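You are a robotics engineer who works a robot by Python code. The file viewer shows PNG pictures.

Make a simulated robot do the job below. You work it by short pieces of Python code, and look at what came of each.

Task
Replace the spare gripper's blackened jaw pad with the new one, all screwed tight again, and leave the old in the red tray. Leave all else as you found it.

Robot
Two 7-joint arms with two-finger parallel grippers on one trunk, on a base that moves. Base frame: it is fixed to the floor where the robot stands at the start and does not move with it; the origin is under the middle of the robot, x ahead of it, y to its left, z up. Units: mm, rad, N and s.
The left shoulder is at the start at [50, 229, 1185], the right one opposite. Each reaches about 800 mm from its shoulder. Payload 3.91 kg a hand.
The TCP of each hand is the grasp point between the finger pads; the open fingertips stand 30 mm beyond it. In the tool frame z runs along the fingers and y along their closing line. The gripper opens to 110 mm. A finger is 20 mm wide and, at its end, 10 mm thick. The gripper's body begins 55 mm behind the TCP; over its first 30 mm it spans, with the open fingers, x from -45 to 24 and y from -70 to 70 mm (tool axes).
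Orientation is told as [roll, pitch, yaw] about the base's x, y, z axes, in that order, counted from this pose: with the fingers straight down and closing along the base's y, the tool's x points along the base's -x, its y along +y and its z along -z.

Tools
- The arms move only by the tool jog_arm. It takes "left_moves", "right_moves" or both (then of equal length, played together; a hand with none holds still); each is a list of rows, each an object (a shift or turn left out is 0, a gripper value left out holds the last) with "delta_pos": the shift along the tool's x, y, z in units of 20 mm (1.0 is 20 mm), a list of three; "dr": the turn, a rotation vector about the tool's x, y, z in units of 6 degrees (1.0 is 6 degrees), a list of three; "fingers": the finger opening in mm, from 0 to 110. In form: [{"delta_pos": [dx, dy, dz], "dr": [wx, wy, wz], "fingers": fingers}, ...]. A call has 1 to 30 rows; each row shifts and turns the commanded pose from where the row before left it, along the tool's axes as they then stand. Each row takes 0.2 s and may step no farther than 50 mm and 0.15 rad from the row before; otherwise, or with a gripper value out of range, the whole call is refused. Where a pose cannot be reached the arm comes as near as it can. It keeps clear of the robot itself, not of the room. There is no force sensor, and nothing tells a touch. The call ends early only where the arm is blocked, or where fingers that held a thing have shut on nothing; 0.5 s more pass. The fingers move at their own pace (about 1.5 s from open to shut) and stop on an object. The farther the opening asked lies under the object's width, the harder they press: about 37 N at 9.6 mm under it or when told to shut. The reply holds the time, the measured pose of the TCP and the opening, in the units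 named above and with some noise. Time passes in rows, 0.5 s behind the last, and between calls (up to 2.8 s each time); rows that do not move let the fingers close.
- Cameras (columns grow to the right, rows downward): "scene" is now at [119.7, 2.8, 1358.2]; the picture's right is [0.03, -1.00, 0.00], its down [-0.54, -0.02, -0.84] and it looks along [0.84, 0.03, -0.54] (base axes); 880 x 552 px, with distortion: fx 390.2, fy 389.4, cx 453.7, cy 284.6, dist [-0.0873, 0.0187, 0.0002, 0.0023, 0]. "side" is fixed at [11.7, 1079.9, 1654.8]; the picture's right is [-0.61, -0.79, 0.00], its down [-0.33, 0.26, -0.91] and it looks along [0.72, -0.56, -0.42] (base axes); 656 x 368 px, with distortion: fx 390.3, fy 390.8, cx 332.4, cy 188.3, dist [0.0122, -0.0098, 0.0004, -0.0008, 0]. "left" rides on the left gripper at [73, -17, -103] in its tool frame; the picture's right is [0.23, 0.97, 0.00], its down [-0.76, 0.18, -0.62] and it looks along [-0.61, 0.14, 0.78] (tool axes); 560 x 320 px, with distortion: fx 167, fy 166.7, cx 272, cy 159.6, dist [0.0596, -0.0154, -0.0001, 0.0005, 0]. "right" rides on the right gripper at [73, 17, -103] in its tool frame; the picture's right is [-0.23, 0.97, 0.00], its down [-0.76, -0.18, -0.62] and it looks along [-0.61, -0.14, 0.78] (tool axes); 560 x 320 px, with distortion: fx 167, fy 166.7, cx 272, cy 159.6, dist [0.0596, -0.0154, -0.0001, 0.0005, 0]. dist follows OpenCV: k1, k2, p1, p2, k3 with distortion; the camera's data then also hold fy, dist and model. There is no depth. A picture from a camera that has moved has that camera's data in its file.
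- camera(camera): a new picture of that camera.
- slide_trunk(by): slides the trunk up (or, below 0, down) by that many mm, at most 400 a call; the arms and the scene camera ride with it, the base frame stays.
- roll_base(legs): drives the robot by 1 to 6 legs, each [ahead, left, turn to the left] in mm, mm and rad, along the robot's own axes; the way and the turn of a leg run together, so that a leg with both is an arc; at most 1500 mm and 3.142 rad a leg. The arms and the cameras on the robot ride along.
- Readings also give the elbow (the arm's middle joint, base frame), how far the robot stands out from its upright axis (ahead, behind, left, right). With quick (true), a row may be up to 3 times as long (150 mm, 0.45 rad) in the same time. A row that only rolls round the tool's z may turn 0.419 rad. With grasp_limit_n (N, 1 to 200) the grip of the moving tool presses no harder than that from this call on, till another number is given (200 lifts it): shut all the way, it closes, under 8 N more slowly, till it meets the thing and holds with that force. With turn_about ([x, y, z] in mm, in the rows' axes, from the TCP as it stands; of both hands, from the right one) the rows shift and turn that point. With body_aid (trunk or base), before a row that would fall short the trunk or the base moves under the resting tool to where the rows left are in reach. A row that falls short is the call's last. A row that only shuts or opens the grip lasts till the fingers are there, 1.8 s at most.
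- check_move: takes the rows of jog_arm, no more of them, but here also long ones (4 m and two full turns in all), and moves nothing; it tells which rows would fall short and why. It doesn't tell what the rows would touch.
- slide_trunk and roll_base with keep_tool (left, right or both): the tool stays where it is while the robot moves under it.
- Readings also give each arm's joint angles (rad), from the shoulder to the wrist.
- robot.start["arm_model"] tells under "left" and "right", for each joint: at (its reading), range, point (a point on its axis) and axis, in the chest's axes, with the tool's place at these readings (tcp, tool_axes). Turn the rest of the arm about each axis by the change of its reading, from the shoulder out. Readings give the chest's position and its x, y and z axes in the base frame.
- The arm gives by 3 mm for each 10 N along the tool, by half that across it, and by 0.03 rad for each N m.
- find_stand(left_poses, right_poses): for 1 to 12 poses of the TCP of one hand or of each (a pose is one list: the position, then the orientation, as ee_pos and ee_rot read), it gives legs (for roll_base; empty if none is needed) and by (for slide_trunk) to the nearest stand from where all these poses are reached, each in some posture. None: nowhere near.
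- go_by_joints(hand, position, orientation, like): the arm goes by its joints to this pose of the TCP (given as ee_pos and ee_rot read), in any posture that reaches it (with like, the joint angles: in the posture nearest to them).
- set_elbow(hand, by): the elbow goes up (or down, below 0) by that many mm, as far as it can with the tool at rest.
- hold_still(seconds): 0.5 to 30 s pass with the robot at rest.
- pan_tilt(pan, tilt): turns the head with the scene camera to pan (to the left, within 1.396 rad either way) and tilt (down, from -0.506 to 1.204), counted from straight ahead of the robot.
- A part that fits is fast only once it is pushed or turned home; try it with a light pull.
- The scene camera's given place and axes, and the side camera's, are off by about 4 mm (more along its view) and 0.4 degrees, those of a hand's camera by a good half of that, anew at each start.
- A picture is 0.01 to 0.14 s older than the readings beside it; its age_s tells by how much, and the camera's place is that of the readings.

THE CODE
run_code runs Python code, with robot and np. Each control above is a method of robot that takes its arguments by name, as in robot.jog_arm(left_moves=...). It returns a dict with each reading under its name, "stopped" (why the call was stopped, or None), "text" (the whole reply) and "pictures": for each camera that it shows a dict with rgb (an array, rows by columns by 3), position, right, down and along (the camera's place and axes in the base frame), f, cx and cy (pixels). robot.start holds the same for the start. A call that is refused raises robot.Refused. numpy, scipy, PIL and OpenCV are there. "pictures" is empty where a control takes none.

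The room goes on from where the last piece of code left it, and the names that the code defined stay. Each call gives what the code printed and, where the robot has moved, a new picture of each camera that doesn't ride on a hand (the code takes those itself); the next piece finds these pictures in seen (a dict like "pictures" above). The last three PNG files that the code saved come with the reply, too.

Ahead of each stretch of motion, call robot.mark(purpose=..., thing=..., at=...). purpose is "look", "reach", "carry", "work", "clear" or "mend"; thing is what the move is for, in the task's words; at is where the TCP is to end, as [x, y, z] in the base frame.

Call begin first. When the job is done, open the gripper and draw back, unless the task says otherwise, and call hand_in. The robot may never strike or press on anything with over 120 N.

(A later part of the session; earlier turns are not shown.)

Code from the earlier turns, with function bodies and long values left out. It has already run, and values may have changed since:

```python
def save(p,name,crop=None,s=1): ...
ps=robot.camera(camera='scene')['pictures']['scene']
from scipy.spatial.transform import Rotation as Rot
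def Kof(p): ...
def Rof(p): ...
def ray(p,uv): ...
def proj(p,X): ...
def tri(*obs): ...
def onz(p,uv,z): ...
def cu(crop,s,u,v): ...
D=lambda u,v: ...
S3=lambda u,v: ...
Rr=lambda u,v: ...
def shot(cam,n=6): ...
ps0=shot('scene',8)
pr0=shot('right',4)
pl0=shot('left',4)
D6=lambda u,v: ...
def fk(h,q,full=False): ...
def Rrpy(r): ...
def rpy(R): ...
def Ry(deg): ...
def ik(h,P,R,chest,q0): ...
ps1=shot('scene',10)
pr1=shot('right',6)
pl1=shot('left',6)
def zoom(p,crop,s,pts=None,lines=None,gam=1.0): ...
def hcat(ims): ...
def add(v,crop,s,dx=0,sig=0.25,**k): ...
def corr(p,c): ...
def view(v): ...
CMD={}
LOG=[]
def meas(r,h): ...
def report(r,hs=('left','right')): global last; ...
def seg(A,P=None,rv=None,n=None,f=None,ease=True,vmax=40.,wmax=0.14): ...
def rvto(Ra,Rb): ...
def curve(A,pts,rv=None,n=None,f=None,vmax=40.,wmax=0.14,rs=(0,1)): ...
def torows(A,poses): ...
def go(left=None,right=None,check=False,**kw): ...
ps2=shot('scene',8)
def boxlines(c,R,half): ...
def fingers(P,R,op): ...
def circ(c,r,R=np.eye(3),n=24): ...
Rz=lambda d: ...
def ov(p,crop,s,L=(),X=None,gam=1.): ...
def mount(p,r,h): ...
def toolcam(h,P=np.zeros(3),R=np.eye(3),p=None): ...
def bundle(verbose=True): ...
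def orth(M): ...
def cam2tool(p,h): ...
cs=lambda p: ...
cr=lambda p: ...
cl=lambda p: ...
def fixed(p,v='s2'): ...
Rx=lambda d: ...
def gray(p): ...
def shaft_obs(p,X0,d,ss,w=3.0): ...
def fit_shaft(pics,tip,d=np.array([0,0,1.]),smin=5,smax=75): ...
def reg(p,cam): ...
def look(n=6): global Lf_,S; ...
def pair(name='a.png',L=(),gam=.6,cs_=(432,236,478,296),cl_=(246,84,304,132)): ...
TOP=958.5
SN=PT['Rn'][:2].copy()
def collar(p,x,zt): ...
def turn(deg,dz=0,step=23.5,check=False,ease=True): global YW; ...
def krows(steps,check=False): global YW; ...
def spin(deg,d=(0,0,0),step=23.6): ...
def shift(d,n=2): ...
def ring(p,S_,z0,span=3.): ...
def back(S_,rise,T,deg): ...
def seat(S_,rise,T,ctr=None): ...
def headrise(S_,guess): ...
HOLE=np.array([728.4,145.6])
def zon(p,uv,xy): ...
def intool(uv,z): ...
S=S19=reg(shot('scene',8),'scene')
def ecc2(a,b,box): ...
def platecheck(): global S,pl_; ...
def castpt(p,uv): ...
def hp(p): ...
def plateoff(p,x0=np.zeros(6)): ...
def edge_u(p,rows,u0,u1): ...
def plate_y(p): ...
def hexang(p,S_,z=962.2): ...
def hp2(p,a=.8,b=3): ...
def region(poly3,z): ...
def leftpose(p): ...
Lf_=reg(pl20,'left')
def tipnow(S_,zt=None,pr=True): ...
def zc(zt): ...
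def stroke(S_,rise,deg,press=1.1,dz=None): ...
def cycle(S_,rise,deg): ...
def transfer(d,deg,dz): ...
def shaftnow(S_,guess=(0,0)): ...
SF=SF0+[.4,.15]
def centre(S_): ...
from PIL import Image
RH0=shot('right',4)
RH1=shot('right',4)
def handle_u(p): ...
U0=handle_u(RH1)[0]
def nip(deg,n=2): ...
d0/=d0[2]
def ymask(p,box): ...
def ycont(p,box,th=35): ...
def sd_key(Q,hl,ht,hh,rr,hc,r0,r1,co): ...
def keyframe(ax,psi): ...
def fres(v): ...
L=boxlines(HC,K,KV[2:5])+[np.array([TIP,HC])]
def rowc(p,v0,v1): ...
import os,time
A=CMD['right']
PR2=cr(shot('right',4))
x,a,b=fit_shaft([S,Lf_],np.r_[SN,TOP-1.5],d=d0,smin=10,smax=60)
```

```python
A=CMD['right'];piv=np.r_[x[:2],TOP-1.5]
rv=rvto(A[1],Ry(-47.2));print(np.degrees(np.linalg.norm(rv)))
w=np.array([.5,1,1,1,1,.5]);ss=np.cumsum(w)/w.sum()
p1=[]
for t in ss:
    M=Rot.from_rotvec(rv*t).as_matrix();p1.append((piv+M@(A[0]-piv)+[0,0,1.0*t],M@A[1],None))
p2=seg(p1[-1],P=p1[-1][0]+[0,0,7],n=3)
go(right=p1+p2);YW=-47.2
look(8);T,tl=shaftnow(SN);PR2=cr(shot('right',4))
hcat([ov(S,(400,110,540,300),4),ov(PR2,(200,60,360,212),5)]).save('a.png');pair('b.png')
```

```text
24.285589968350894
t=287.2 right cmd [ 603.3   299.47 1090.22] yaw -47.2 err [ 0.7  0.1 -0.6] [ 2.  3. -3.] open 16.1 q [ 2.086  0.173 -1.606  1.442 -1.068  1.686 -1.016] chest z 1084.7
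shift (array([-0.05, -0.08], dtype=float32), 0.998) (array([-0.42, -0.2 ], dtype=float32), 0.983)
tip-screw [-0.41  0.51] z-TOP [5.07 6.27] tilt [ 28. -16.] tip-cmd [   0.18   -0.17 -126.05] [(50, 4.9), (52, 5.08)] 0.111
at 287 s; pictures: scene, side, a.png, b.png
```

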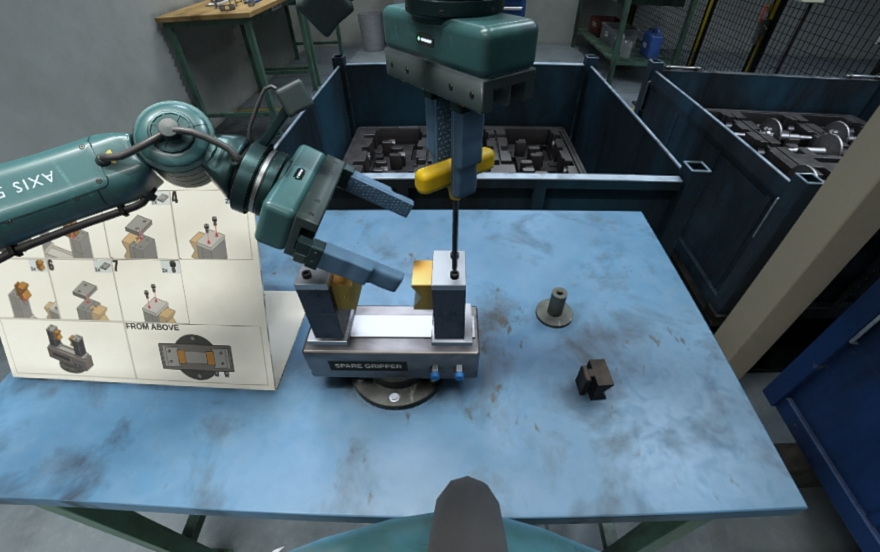

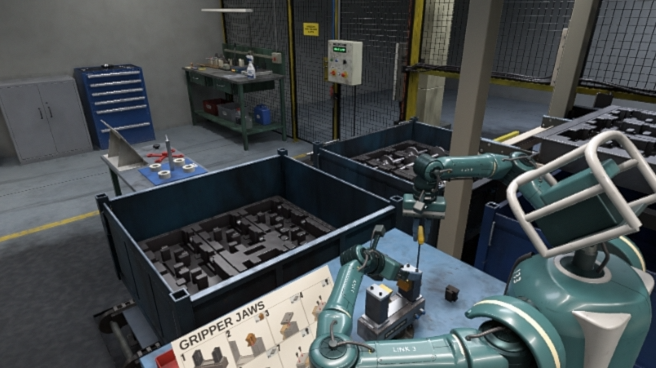

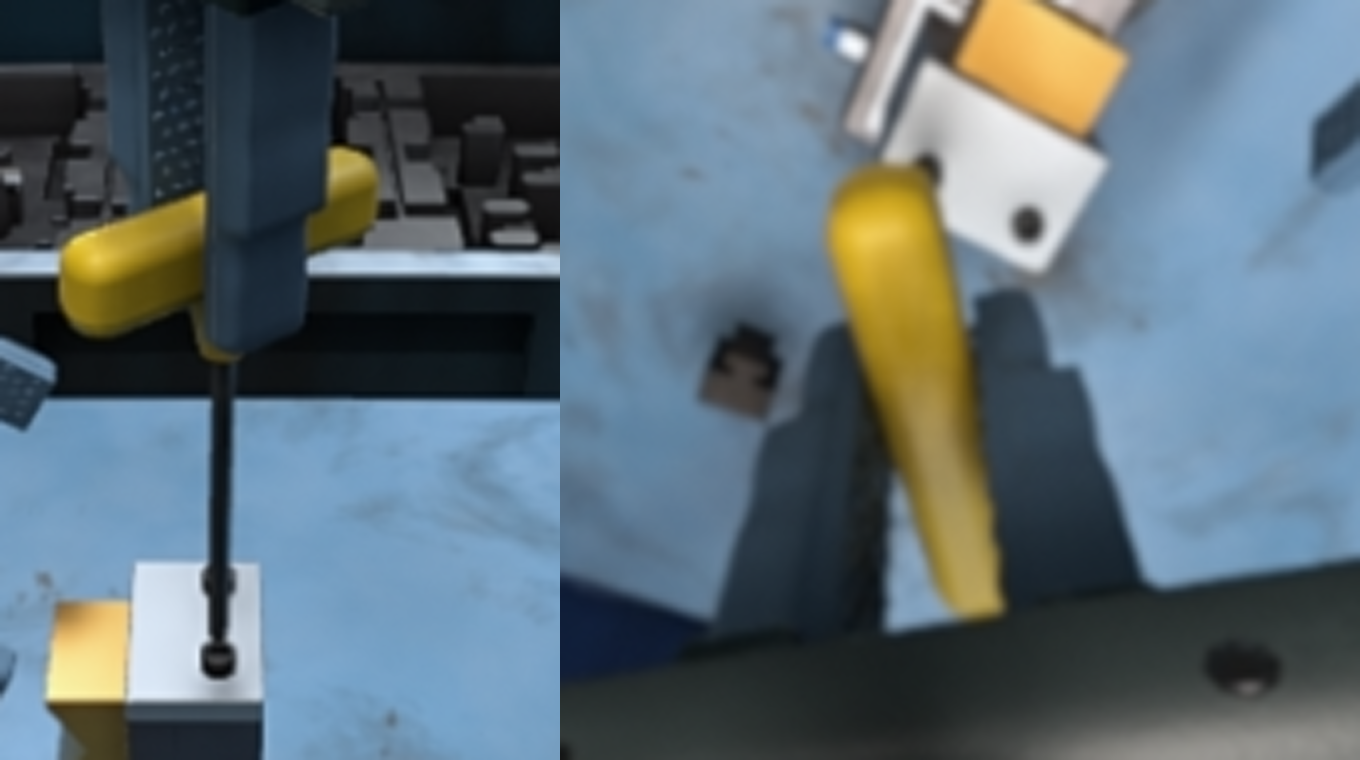

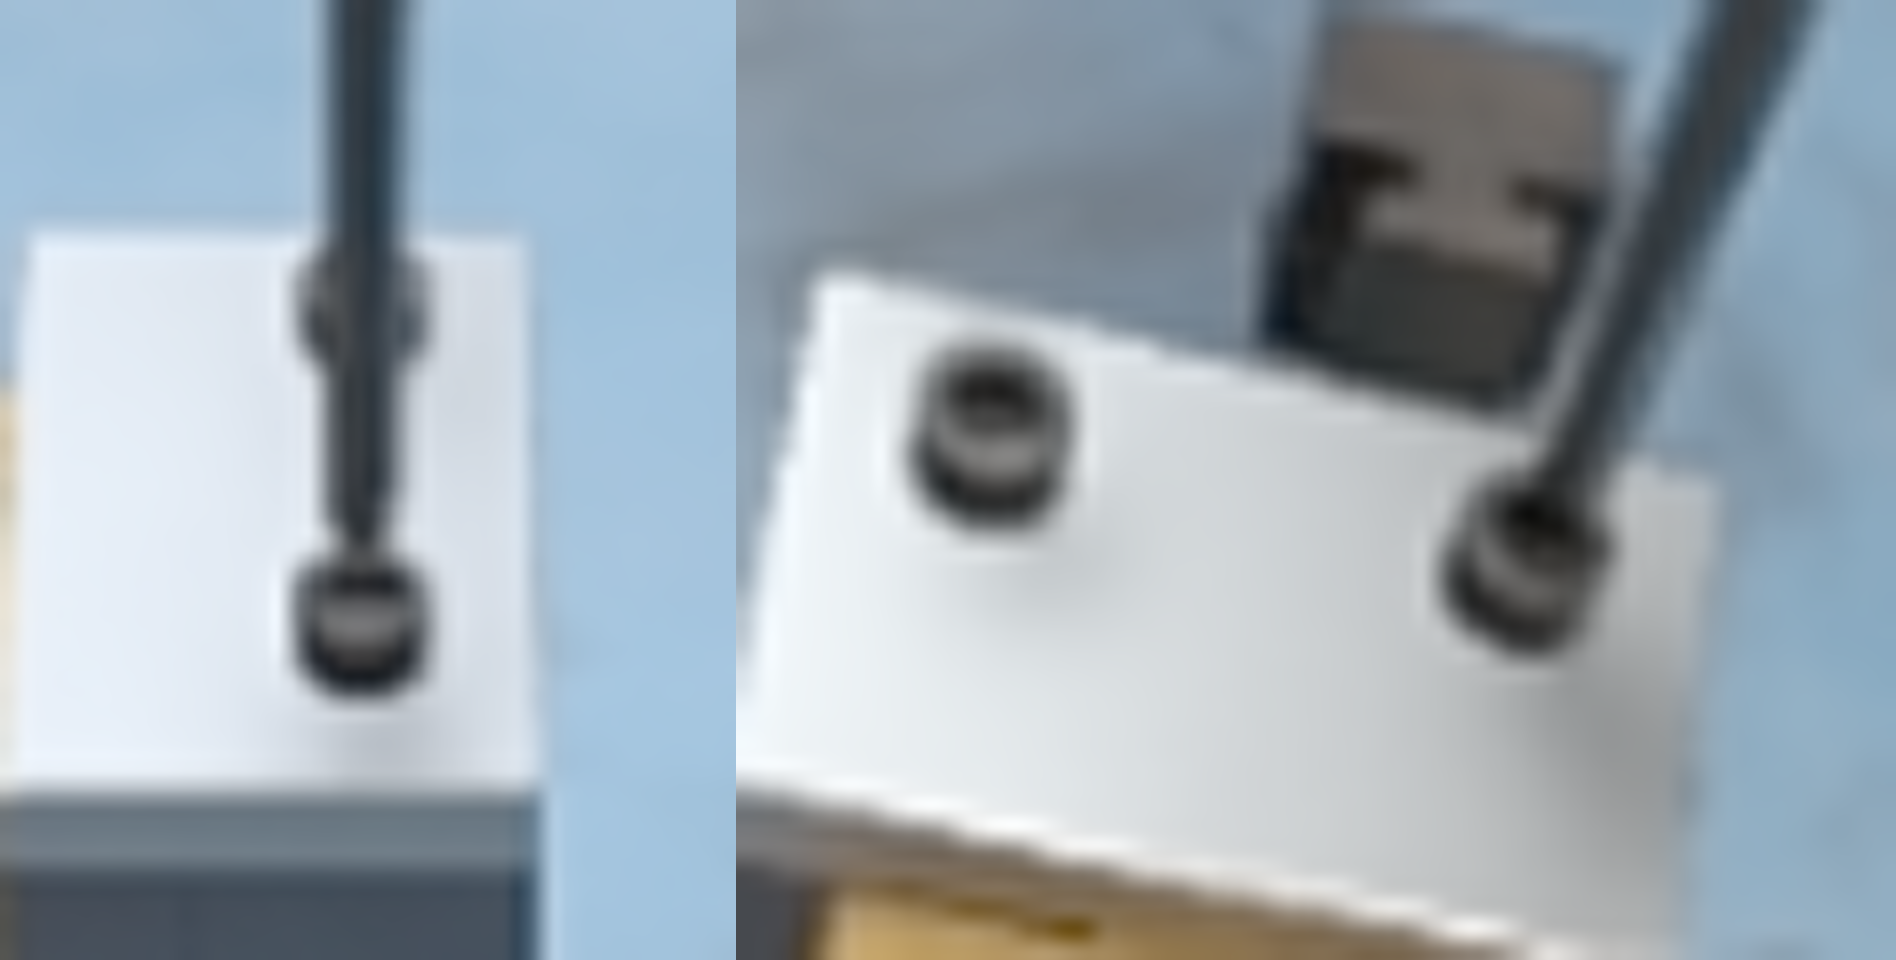

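```python
A=CMD['right']
ka=np.r_[tl,1];ka/=np.linalg.norm(ka);KA_t=A[1].T@ka;KT_t=A[1].T@(T-A[0]);print(KA_t,KT_t)
R1=Ry(-86.5);v=R1@KA_t;c_=np.cross(v,[0,0,1]);RKH=Rot.from_rotvec(c_).as_matrix()@R1;print(RKH@KA_t)
tipH=np.r_[728.3,145.8,809.5+5];PH=tipH-RKH@KT_t;print(PH)
p3=curve(A,[A[0]+[3,-12,28],PH+[0,0,170],PH],rv=rvto(A[1],RKH),vmax=35)
for q in p3: print((q[0]+q[1]@KT_t).round(0),end=' ')
robot.mark(purpose='carry',thing='hex key (back into its holder)',at=[float(PH[0]),float(PH[1]),892.0])
r=go(right=p3)
look(10)
H=np.r_[HOLE,809.5]
L=[circ(H,3.5),circ(H,10)]
hcat([ov(S,(535,255,585,315),16,L,gam=.7),ov(Lf_,(205,50,245,98),20,L,gam=.7)]).save('a.png')
pair('b.png');headrise(SN,0);headrise(SF,0);print(plate_y(S))
x,a,b=fit_shaft([S,Lf_],np.r_[HOLE,815],smin=8);print('tip',x.round(3),a,b)
```

```text
[-0.031  0.009 -0.999] [ -0.249   0.022 126.05 ]
[ 0. -0.  1.]
[726.851 149.873 940.476]
[611. 288. 973.] [631. 262. 976.] [652. 237. 971.] [672. 213. 960.] [690. 192. 944.] [705. 173. 921.] [717. 160. 894.] [725. 151. 863.] [728. 146. 831.] [728. 146. 814.] t=289.7 right cmd [726.85 149.87 940.48] yaw -86.5 err [-0.9 -0.7  0. ] [ 1.  4. -0.] open 16.1 q [ 1.845  0.44  -1.861  1.363 -1.316  1.478 -0.749] chest z 1085.2
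shift (array([-0.01,  0.19], dtype=float32), 0.993) (array([-0.29, -0.1 ], dtype=float32), 0.956)
head rise [0.14 0.86]
head rise [-0.79  1.19]
-0.016020630728959304
tip [725.37  146.164  -0.002   0.016] [(67, 4.6), (67, 4.4)] 0.048
at 290 s; pictures: scene, side, a.png, b.png
```

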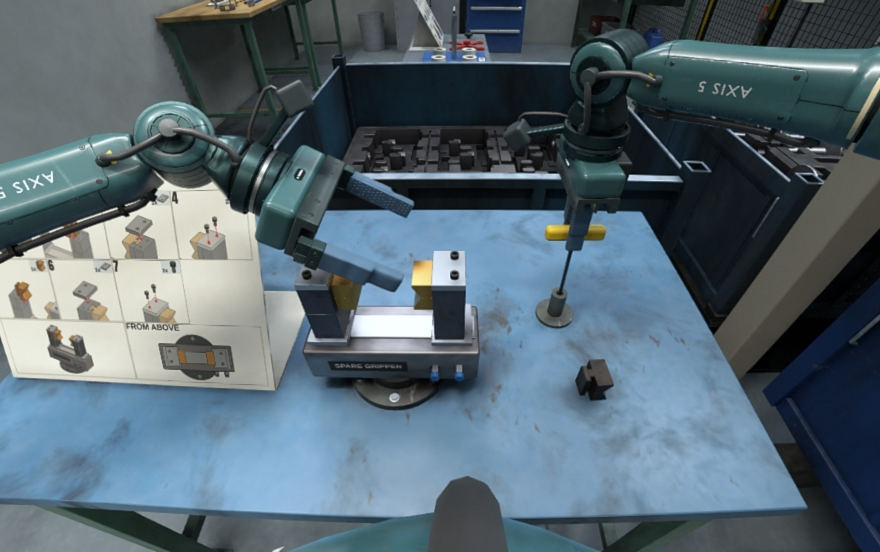

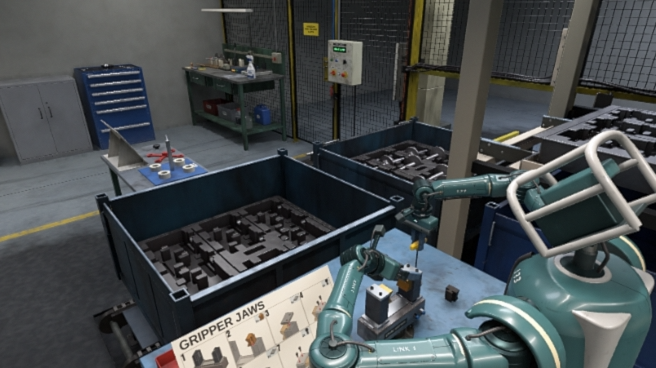

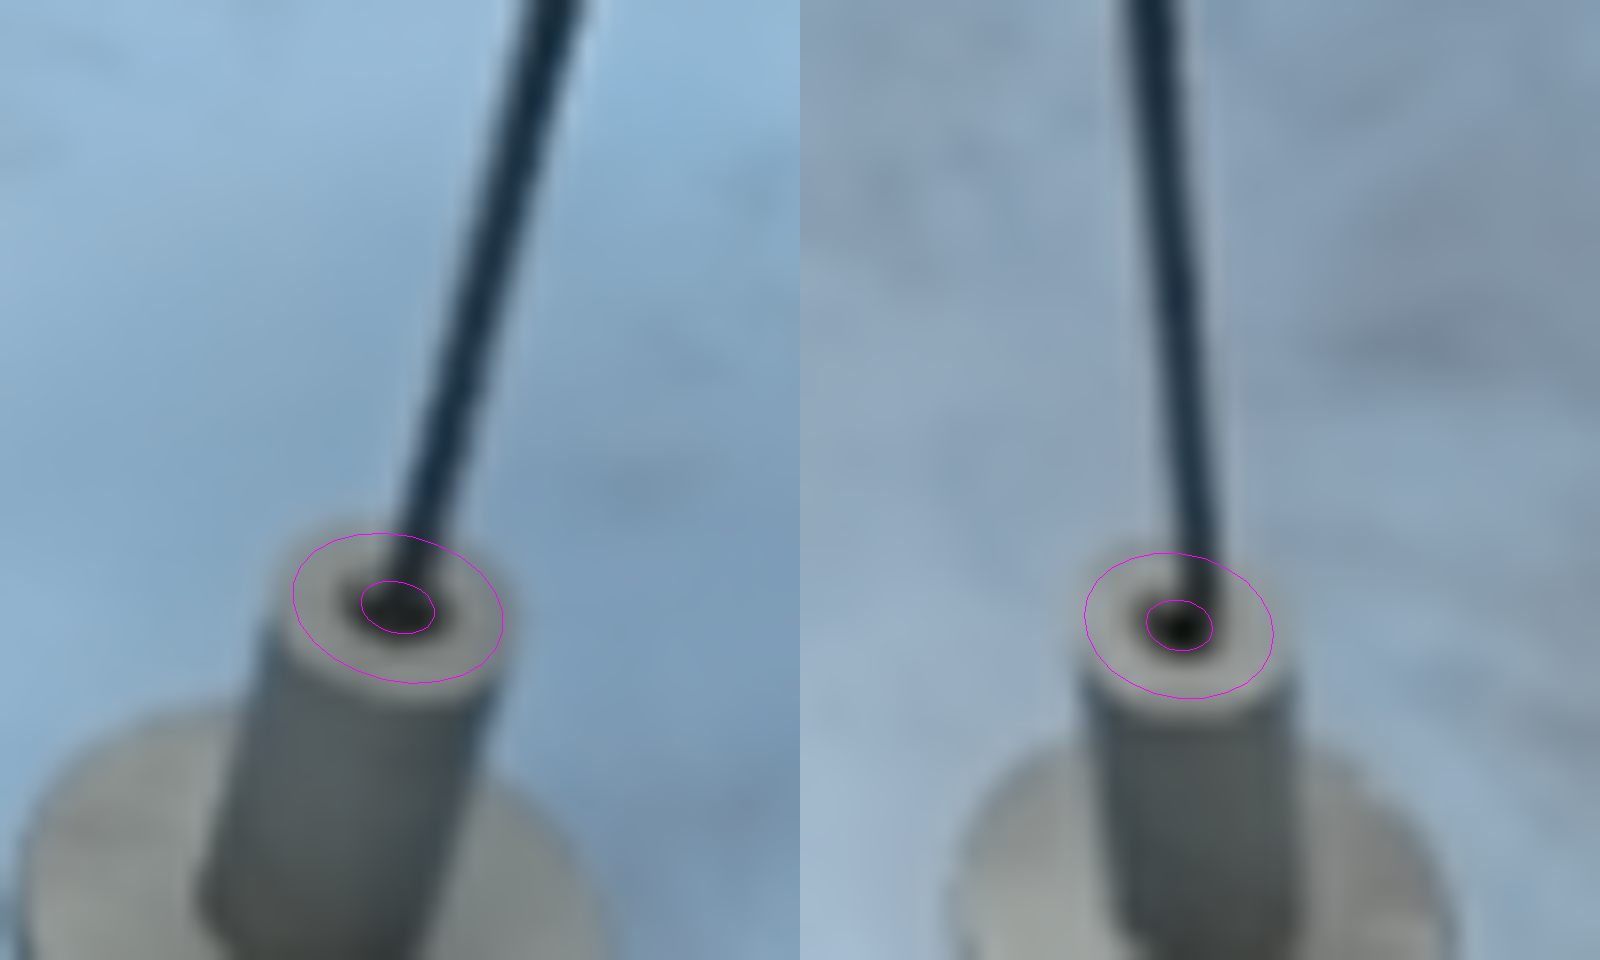

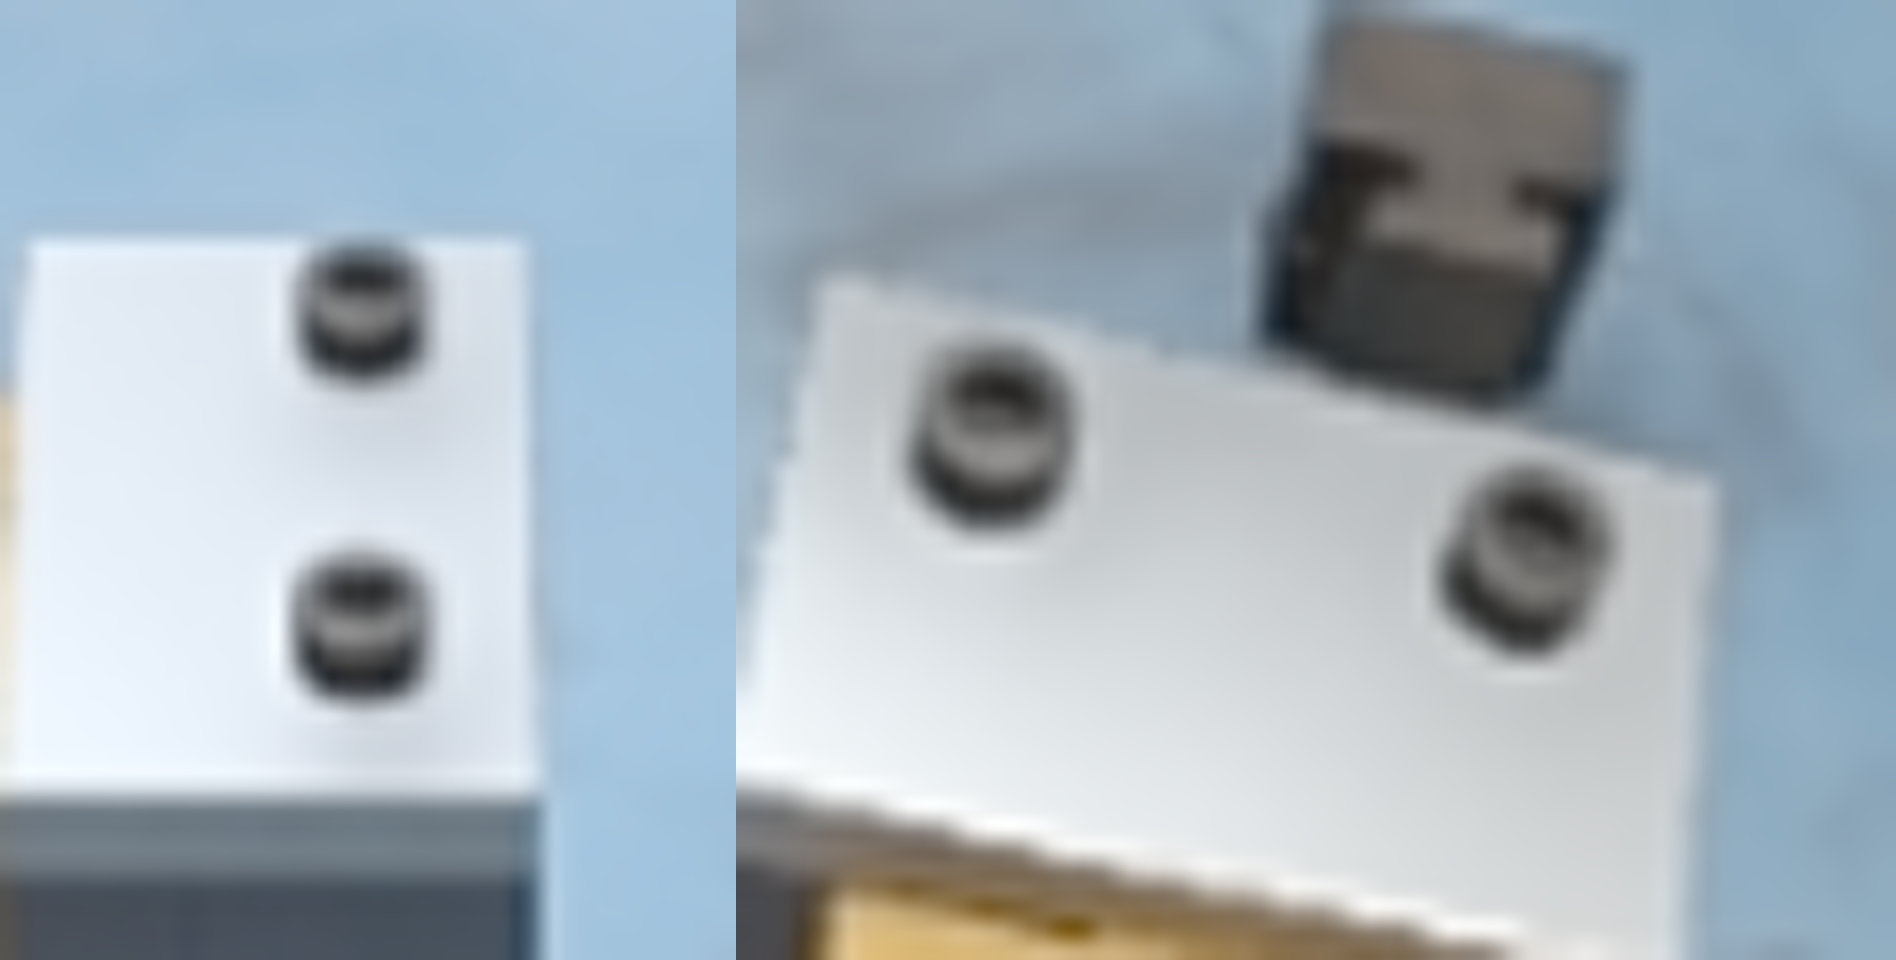

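```python
A=CMD['right']
p1=seg(A,P=A[0]+[2.5,-0.3,-1],n=1);p2=seg(p1[-1],P=p1[-1][0]+[0,0,-10],n=2)
r=go(right=p1+p2)
look(6);x,a,b=fit_shaft([S,Lf_],np.r_[HOLE,810],smin=14,smax=65);print('tip',x.round(3),a,b)
if np.linalg.norm(x[:2]-[728.1,145.8])<1.6 and LOG[-1][3][2]<2.5:
    A=CMD['right'];r=go(right=seg(A,P=[A[0][0],A[0][1]-0.5,892.3],n=4))
look(6);PR2=cr(shot('right',4))
hcat([ov(S,(525,225,615,335),8,gam=.7),ov(Lf_,(190,30,260,118),10,gam=.7)]).save('a.png')
ov(PR2,(200,60,360,212),5).save('b.png')
```

```text
t=290.7 right cmd [729.35 149.57 929.48] yaw -86.5 err [ 0.5  0.9 -0.4] [ 1.  4. -0.] open 16.1 q [ 1.826  0.433 -1.866  1.346 -1.326  1.463 -0.761] chest z 1085.2
shift (array([-0.07,  0.18], dtype=float32), 0.994) (array([-0.37, -0.03], dtype=float32), 0.943)
tip [728.548 145.574   0.001   0.015] [(51, 4.58), (51, 4.61)] 0.077
t=291.8 right cmd [729.35 149.07 892.3 ] yaw -86.5 err [-0.8 -1.  -0.7] [ 3.  5. -0.] open 16.1 q [ 1.775  0.435 -1.904  1.36  -1.356  1.389 -0.75 ] chest z 1085.1
shift (array([-0.03,  0.18], dtype=float32), 0.994) (array([-0.31, -0.14], dtype=float32), 0.956)
at 292 s; pictures: scene, side, a.png, b.png
```

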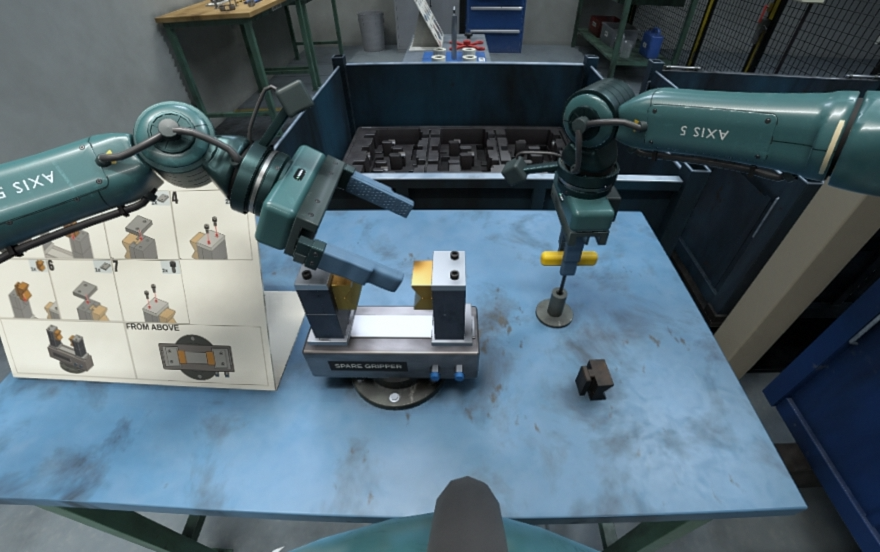

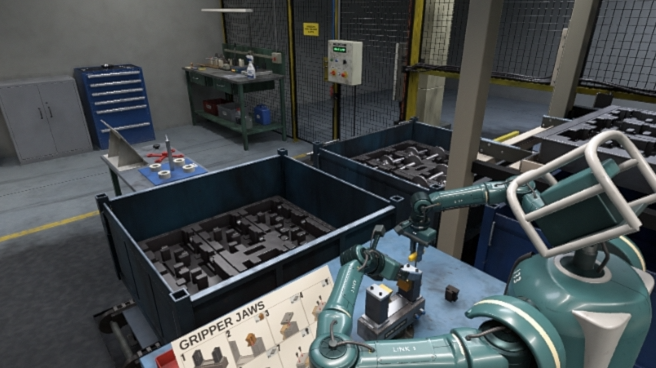

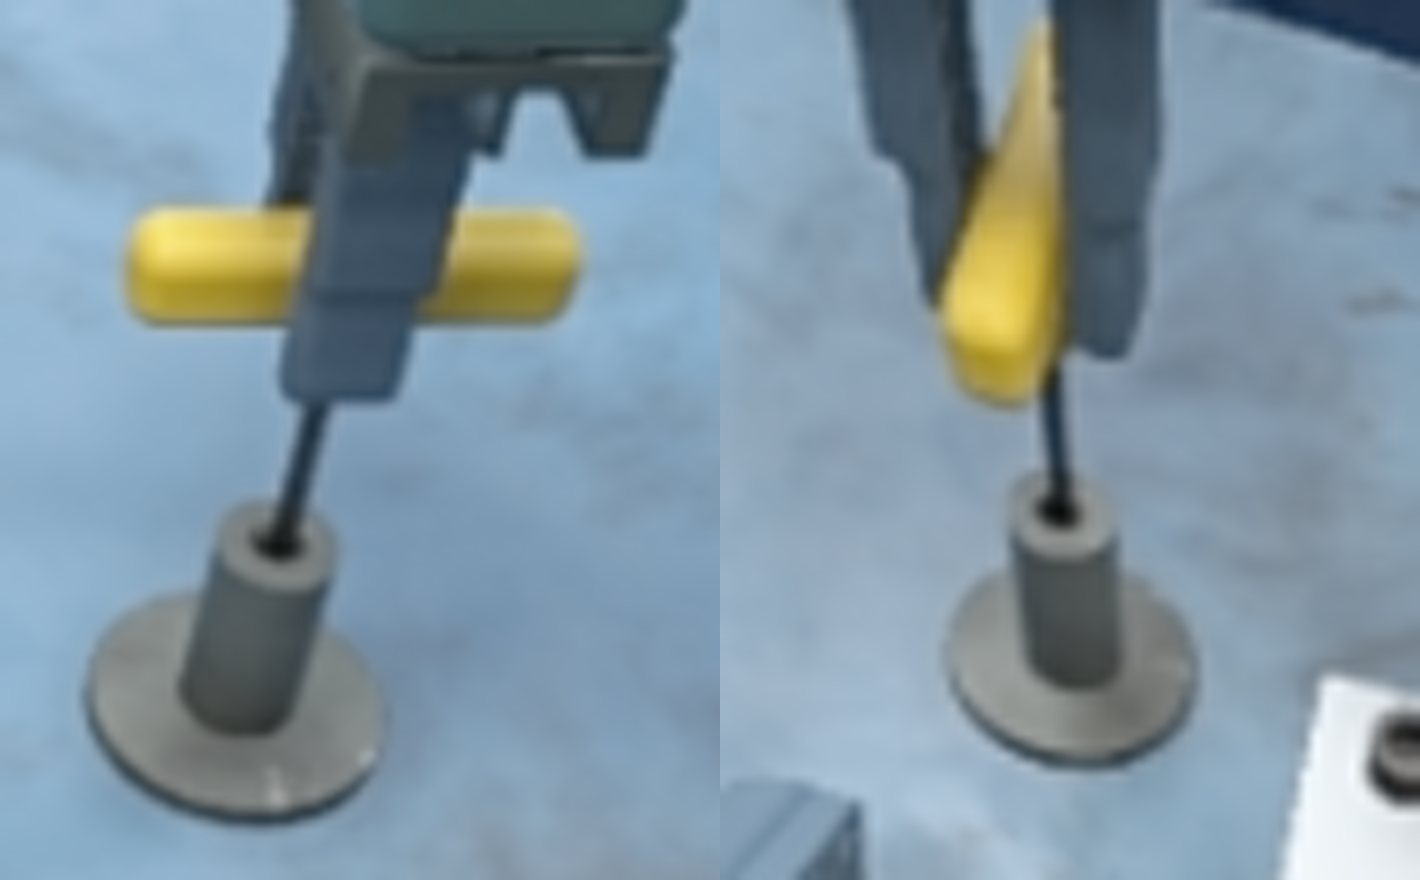

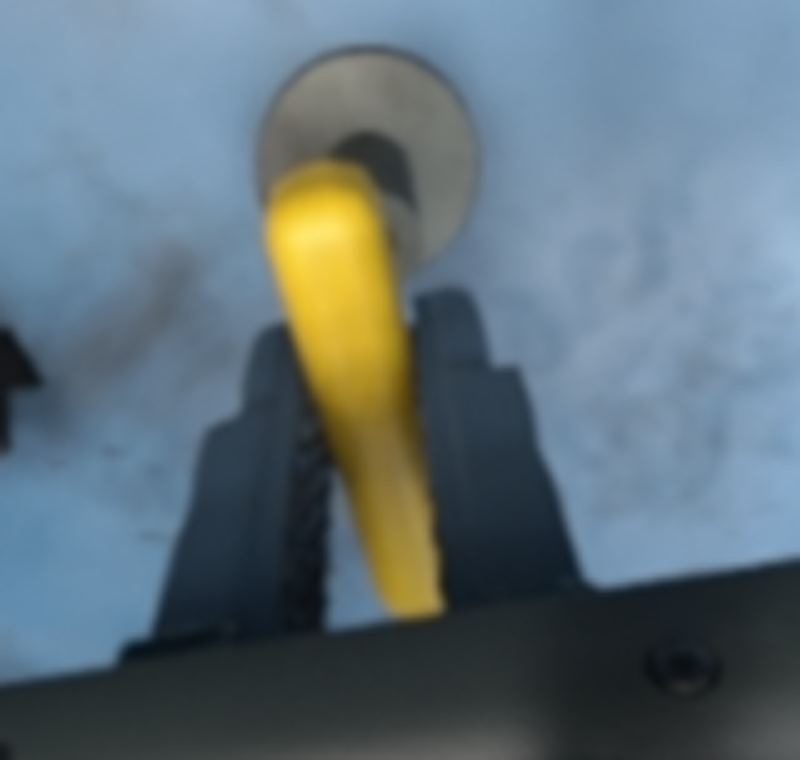

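```python
A=CMD['right']
robot.mark(purpose='clear',thing='hex key',at=[729.3,149,930])
go(right=[(A[0],A[1],40)])
p1=seg(A,P=A[0]+[0,0,32],n=2,f=60,ease=False)
p2=curve(p1[-1],[A[0]+[-5,0,75],(600,105,960),(595,105,848)],rv=rvto(A[1],Ry(-83)),f=60,vmax=35)
for q in p2: print(q[0].round(0),end=' ')
B=CMD['left'];pl=seg(B,P=[520,460,1070],n=len(p1+p2))
go(left=pl,right=p1+p2,check=True)
robot.mark(purpose='reach',thing='old blackened pad',at=[595,105,808.5])
r=go(left=pl,right=p1+p2)
S=reg(shot('scene',6),'scene');PR2=cr(shot('right',6))
L=fingers(np.array([595,105,808.5]),Ry(-83),40)
hcat([ov(S,(520,230,660,420),5,L,gam=.7),ov(PR2,(200,50,360,210),6,L,gam=.7)]).save('a.png')
```

```text
t=292.6 right cmd [729.35 149.07 892.3 ] yaw -86.5 err [-0.8 -1.1 -0.6] [ 3.  5. -0.] open 40.4 q [ 1.775  0.435 -1.904  1.358 -1.356  1.389 -0.75 ] chest z 1085.1
[723. 147. 937.] [697. 139. 948.] [669. 129. 946.] [642. 120. 935.] [620. 113. 917.] [605. 108. 892.] [596. 105. 863.] [595. 105. 848.] 10 every row is in reach
t=295.0 left cmd [ 520.  460. 1070.] yaw 93.4 err [-0.1 -2.1  0.4] [-1. -2.  3.] open 109.7 q [ 1.623  1.45  -1.328  2.218 -0.649  1.028 -0.857] chest z 1085.0
t=295.0 right cmd [595. 105. 848.] yaw -83.0 err [-2.3  0.1  1.1] [-2.  3.  3.] open 60.2 q [ 1.812  0.773 -2.012  2.004 -1.525  1.258 -0.501] chest z 1085.0
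at 295 s; pictures: scene, side, a.png
```

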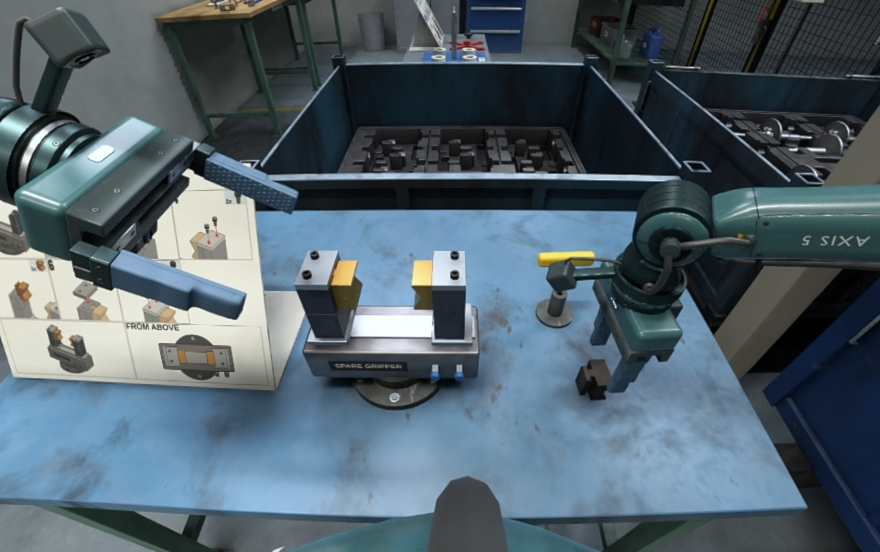

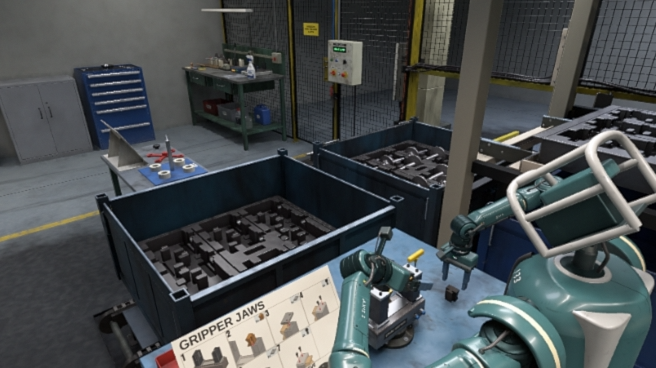

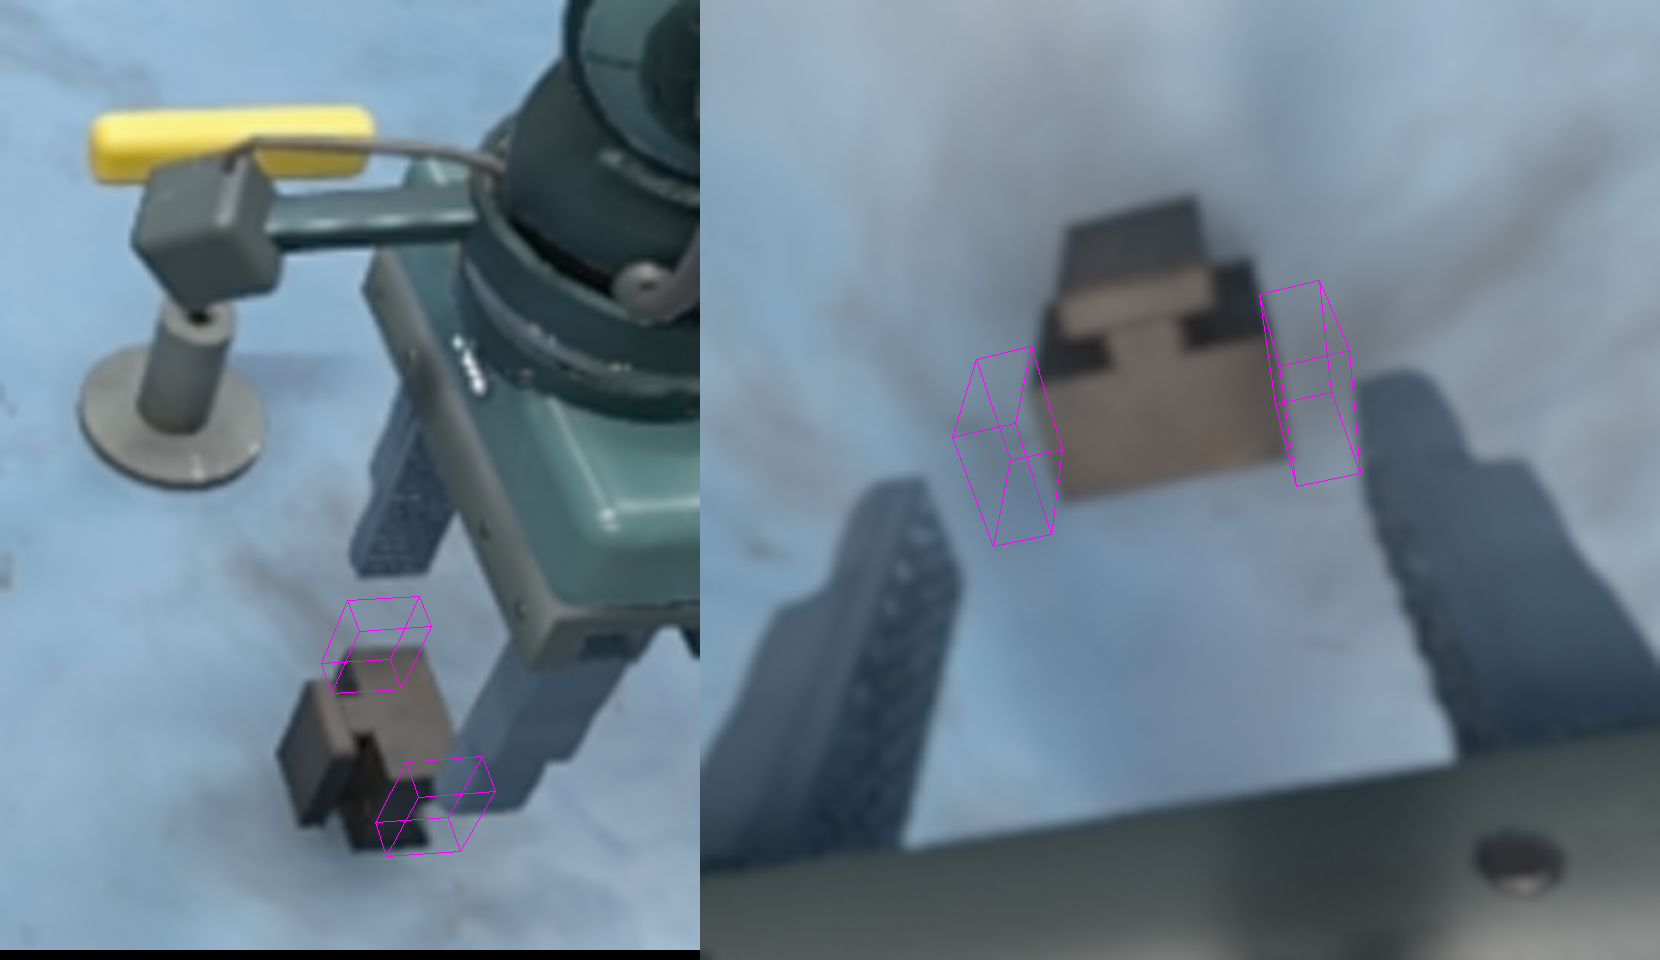

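```python
A=CMD['right']
p1=seg(A,P=[595,106,807],n=3)
r=go(right=p1+[(p1[-1][0],p1[-1][1],None),(p1[-1][0],p1[-1][1],28)])
ZGRIP=meas(r,'right')[0][2];PRg=cr(shot('right',4))
if 36<r['right_opening']<42:
    robot.mark(purpose='carry',thing='old blackened pad (to the red tray)',at=[865,890,812])
    A=CMD['right']
    r=go(right=curve(A,[A[0]+[0,0,120],(570,100,1000)],vmax=40))
S=reg(shot('scene',16),'scene');PR2=cr(shot('right',4));PL2=cl(shot('left',8))
ov(S,(285,235,490,350),9,gam=.7).save('a.png')
hcat([ov(PRg,(200,80,360,210),5,gam=.7),ov(PR2,(200,80,360,210),5,gam=.7)]).save('b.png')
print(r['text'])
```

```text
t=296.7 right cmd [595. 106. 807.] yaw -83.0 err [-1.8  0.1  0.8] [-2.  1.  3.] open 39.7 q [ 1.721  0.749 -2.047  1.97  -1.616  1.189 -0.482] chest z 1085.0
t=298.3 right cmd [ 570.  100. 1000.] yaw -83.0 err [-3.7  0.9 -0.8] [-3.  3.  3.] open 39.7 q [ 2.1    0.845 -1.829  2.058 -1.199  1.546 -0.524] chest z 1084.7
time_s: 298.3
left_ee_pos: [520.1, 457.9, 1070.7]
left_ee_rot: [-0.001, 1.048, 1.631]
left_opening: 109.7
left_joint angles: [1.625, 1.449, -1.328, 2.217, -0.648, 1.03, -0.855]
left_elbow: [289.7, 811.7, 1090.8]
right_ee_pos: [566.3, 100.9, 999.2]
right_ee_rot: [-0.003, -0.003, -1.446]
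right_opening: 39.7
right_joint angles: [2.1, 0.845, -1.829, 2.058, -1.199, 1.546, -0.524]
right_elbow: [432.4, -169.7, 1191.5]
right joints allow a turn about the tool's z of: [3.84, -2.443]
trunk travel left (down, up): [-305.0, 198.0]
robot x, y, heading: [182.7, 280.6, 0.01]
stands out: [438.0, 295.0, 598.0, 513.0]
chest position: [186.6, 279.0, 1084.7]
chest axes: [[1.0, 0.008, -0.0001], [-0.008, 1.0, 0.0], [0.0001, 0.0, 1.0]]
head pan, tilt: [0.051, 0.778]
at 298 s; pictures: scene, side, a.png, b.png
```

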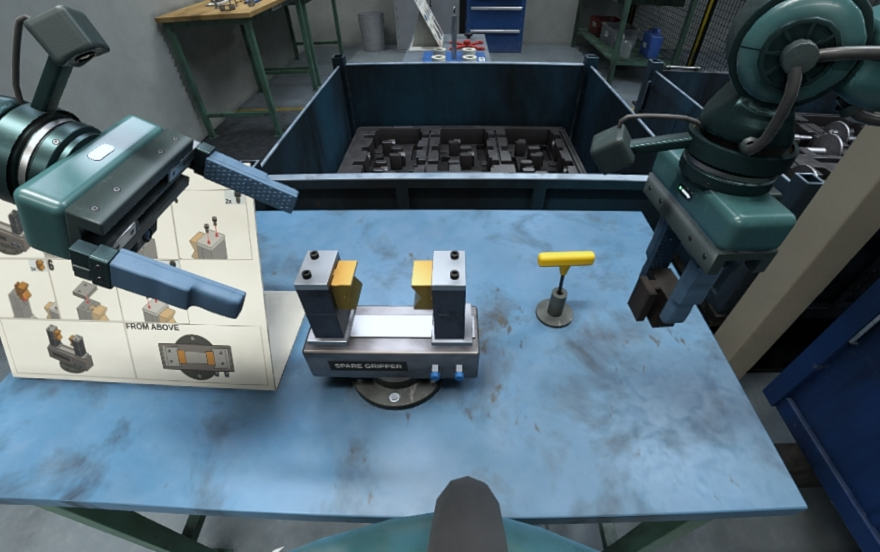

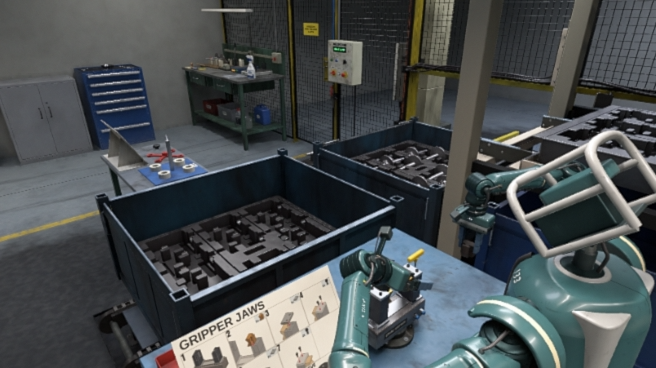

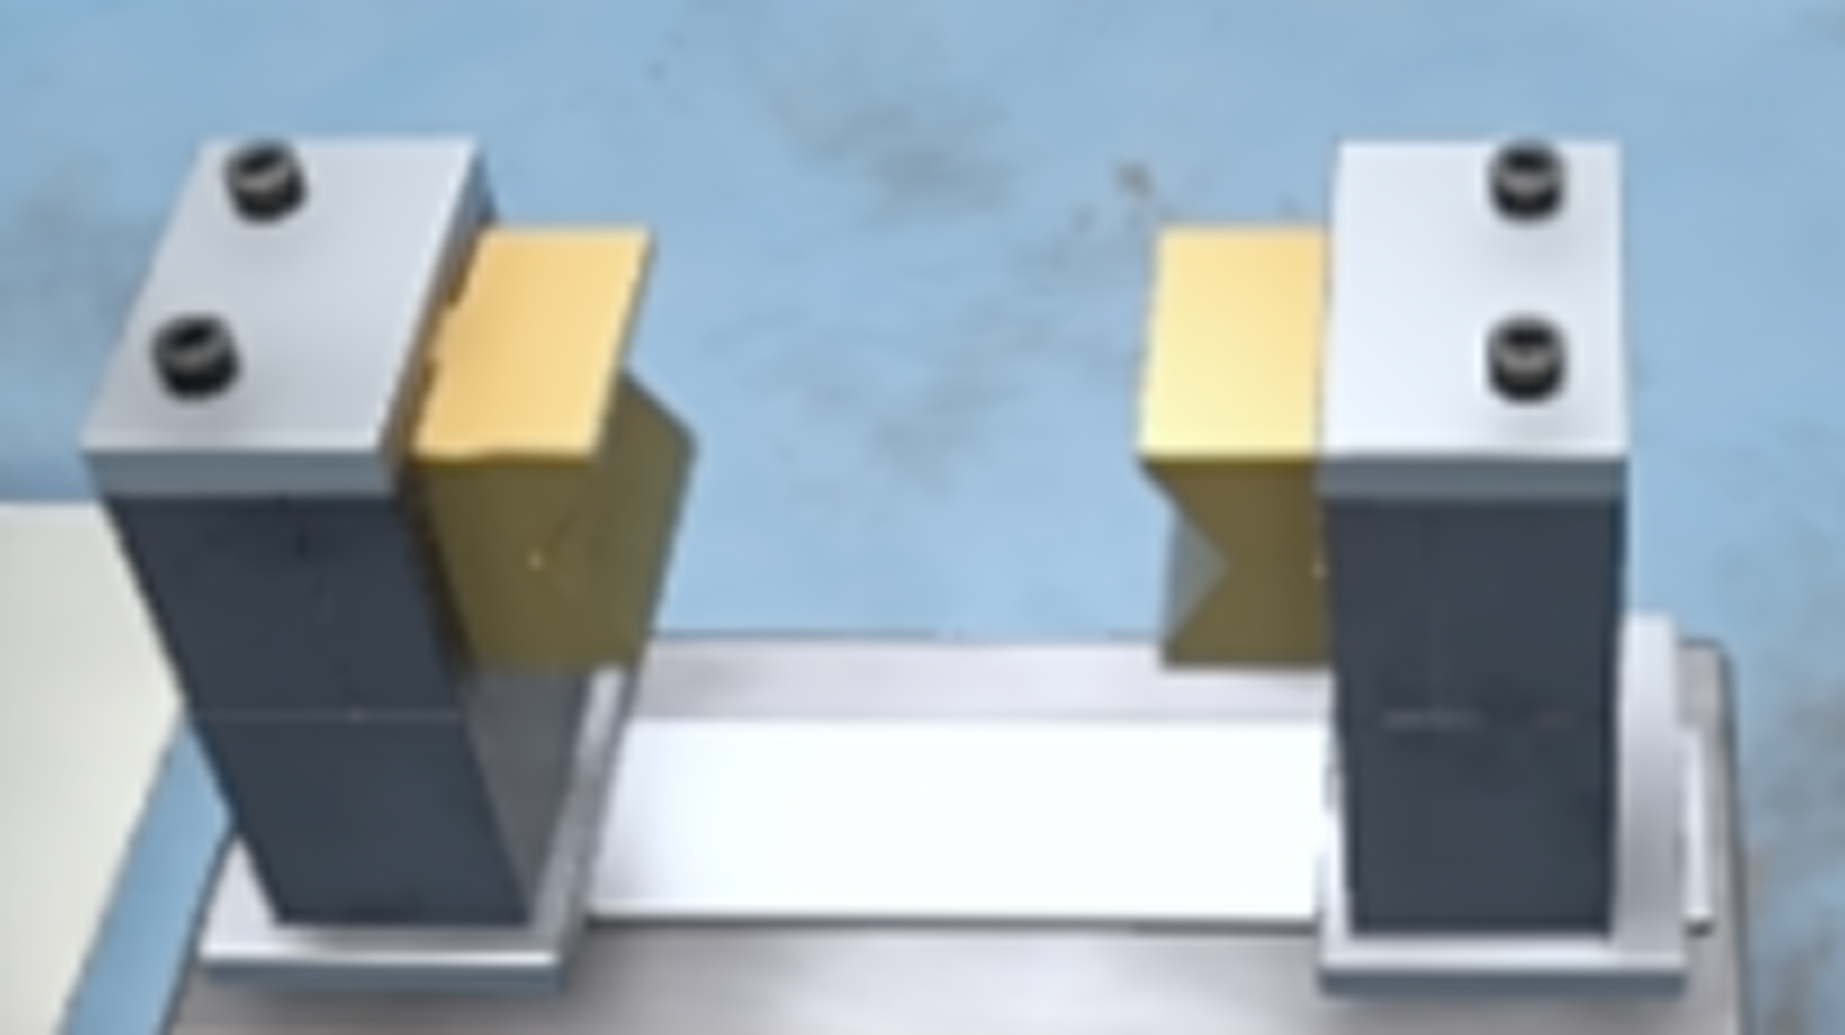

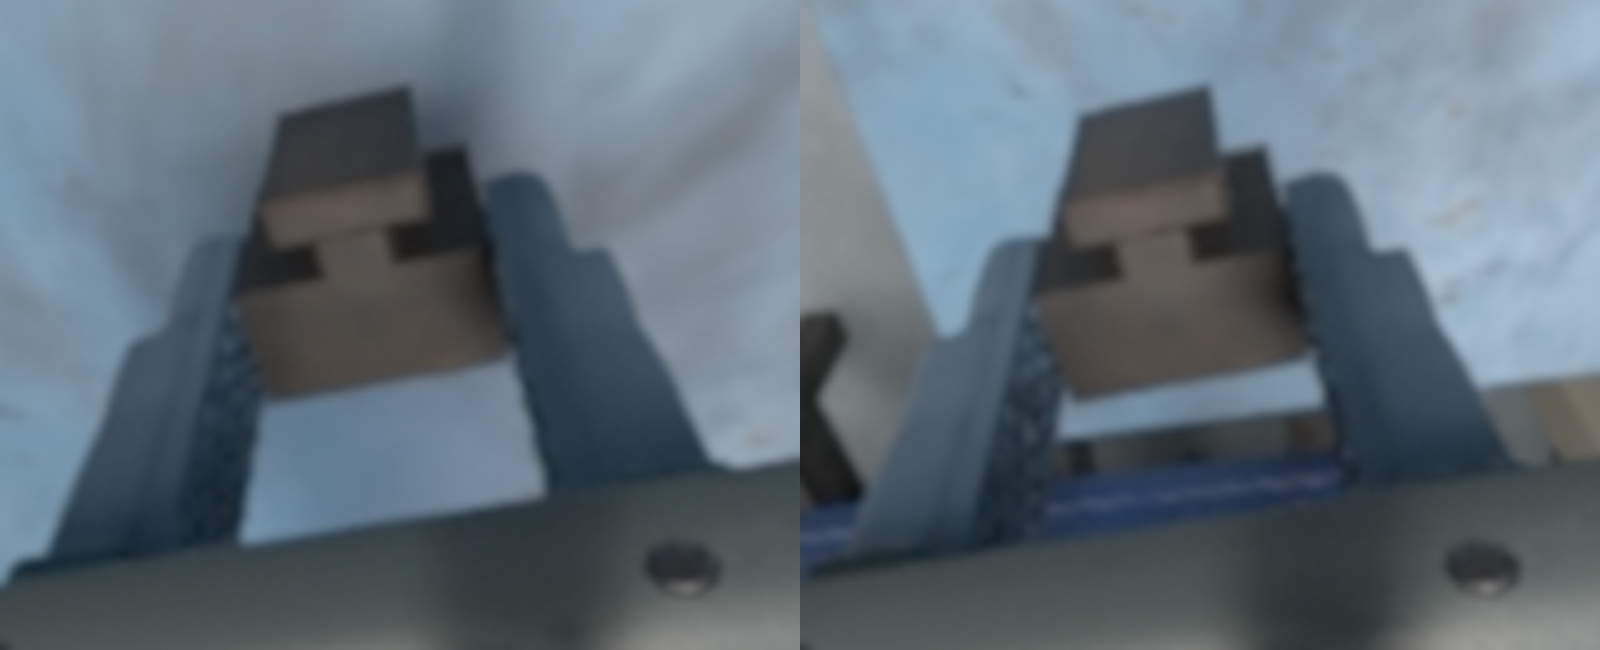

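```python
for k in ['ps','ps0','ps1','ps2','ps3','ps4','pl0','pl1','pr0','pr1']:
    p=globals()[k]
    if isinstance(p,dict): print(k,np.round(p['position']),np.round(p['along'],2))
st=robot.start['pictures'];print(list(st))
Image.fromarray(np.vstack([np.hstack([ps0['rgb'],ps1['rgb']]),np.hstack([ps2['rgb'],ps['rgb']])])).save('a.png')
Image.fromarray(np.vstack([np.hstack([pl0['rgb'],pl1['rgb'],PL2['rgb']]),np.hstack([pr0['rgb'],pr1['rgb'],PR2['rgb']])])).save('b.png')
print(robot.find_stand(right_poses=[[865,890,812,0,0,-1.45],[865,890,950,0,0,-1.45]])['text'])
```

```text
ps [ 120.    3. 1358.] [ 0.84  0.03 -0.54]
ps0 [ 120.    3. 1358.] [ 0.84  0.03 -0.54]
ps1 [ 299.  284. 1340.] [ 0.71  0.04 -0.7 ]
ps2 [ 298.  283. 1239.] [ 0.71  0.04 -0.7 ]
ps3 [ 298.  283. 1239.] [ 0.71  0.04 -0.7 ]
ps4 [ 298.  283. 1240.] [ 0.71  0.04 -0.7 ]
pl0 [ 242.  316. 1193.] [ 0.61  0.14 -0.78]
pl1 [ 427.  597. 1193.] [ 0.61  0.15 -0.78]
pr0 [ 343.  -13. 1244.] [ 0.61 -0.14 -0.78]
pr1 [ 530.  268. 1245.] [ 0.61 -0.14 -0.78]
['scene', 'right', 'left', 'side']
legs: [[0.0, 375.0, 0.0], [0.0, 0.0, 1.571]]
by: 0.0
at 298 s; pictures: scene, side, a.png, b.png
```

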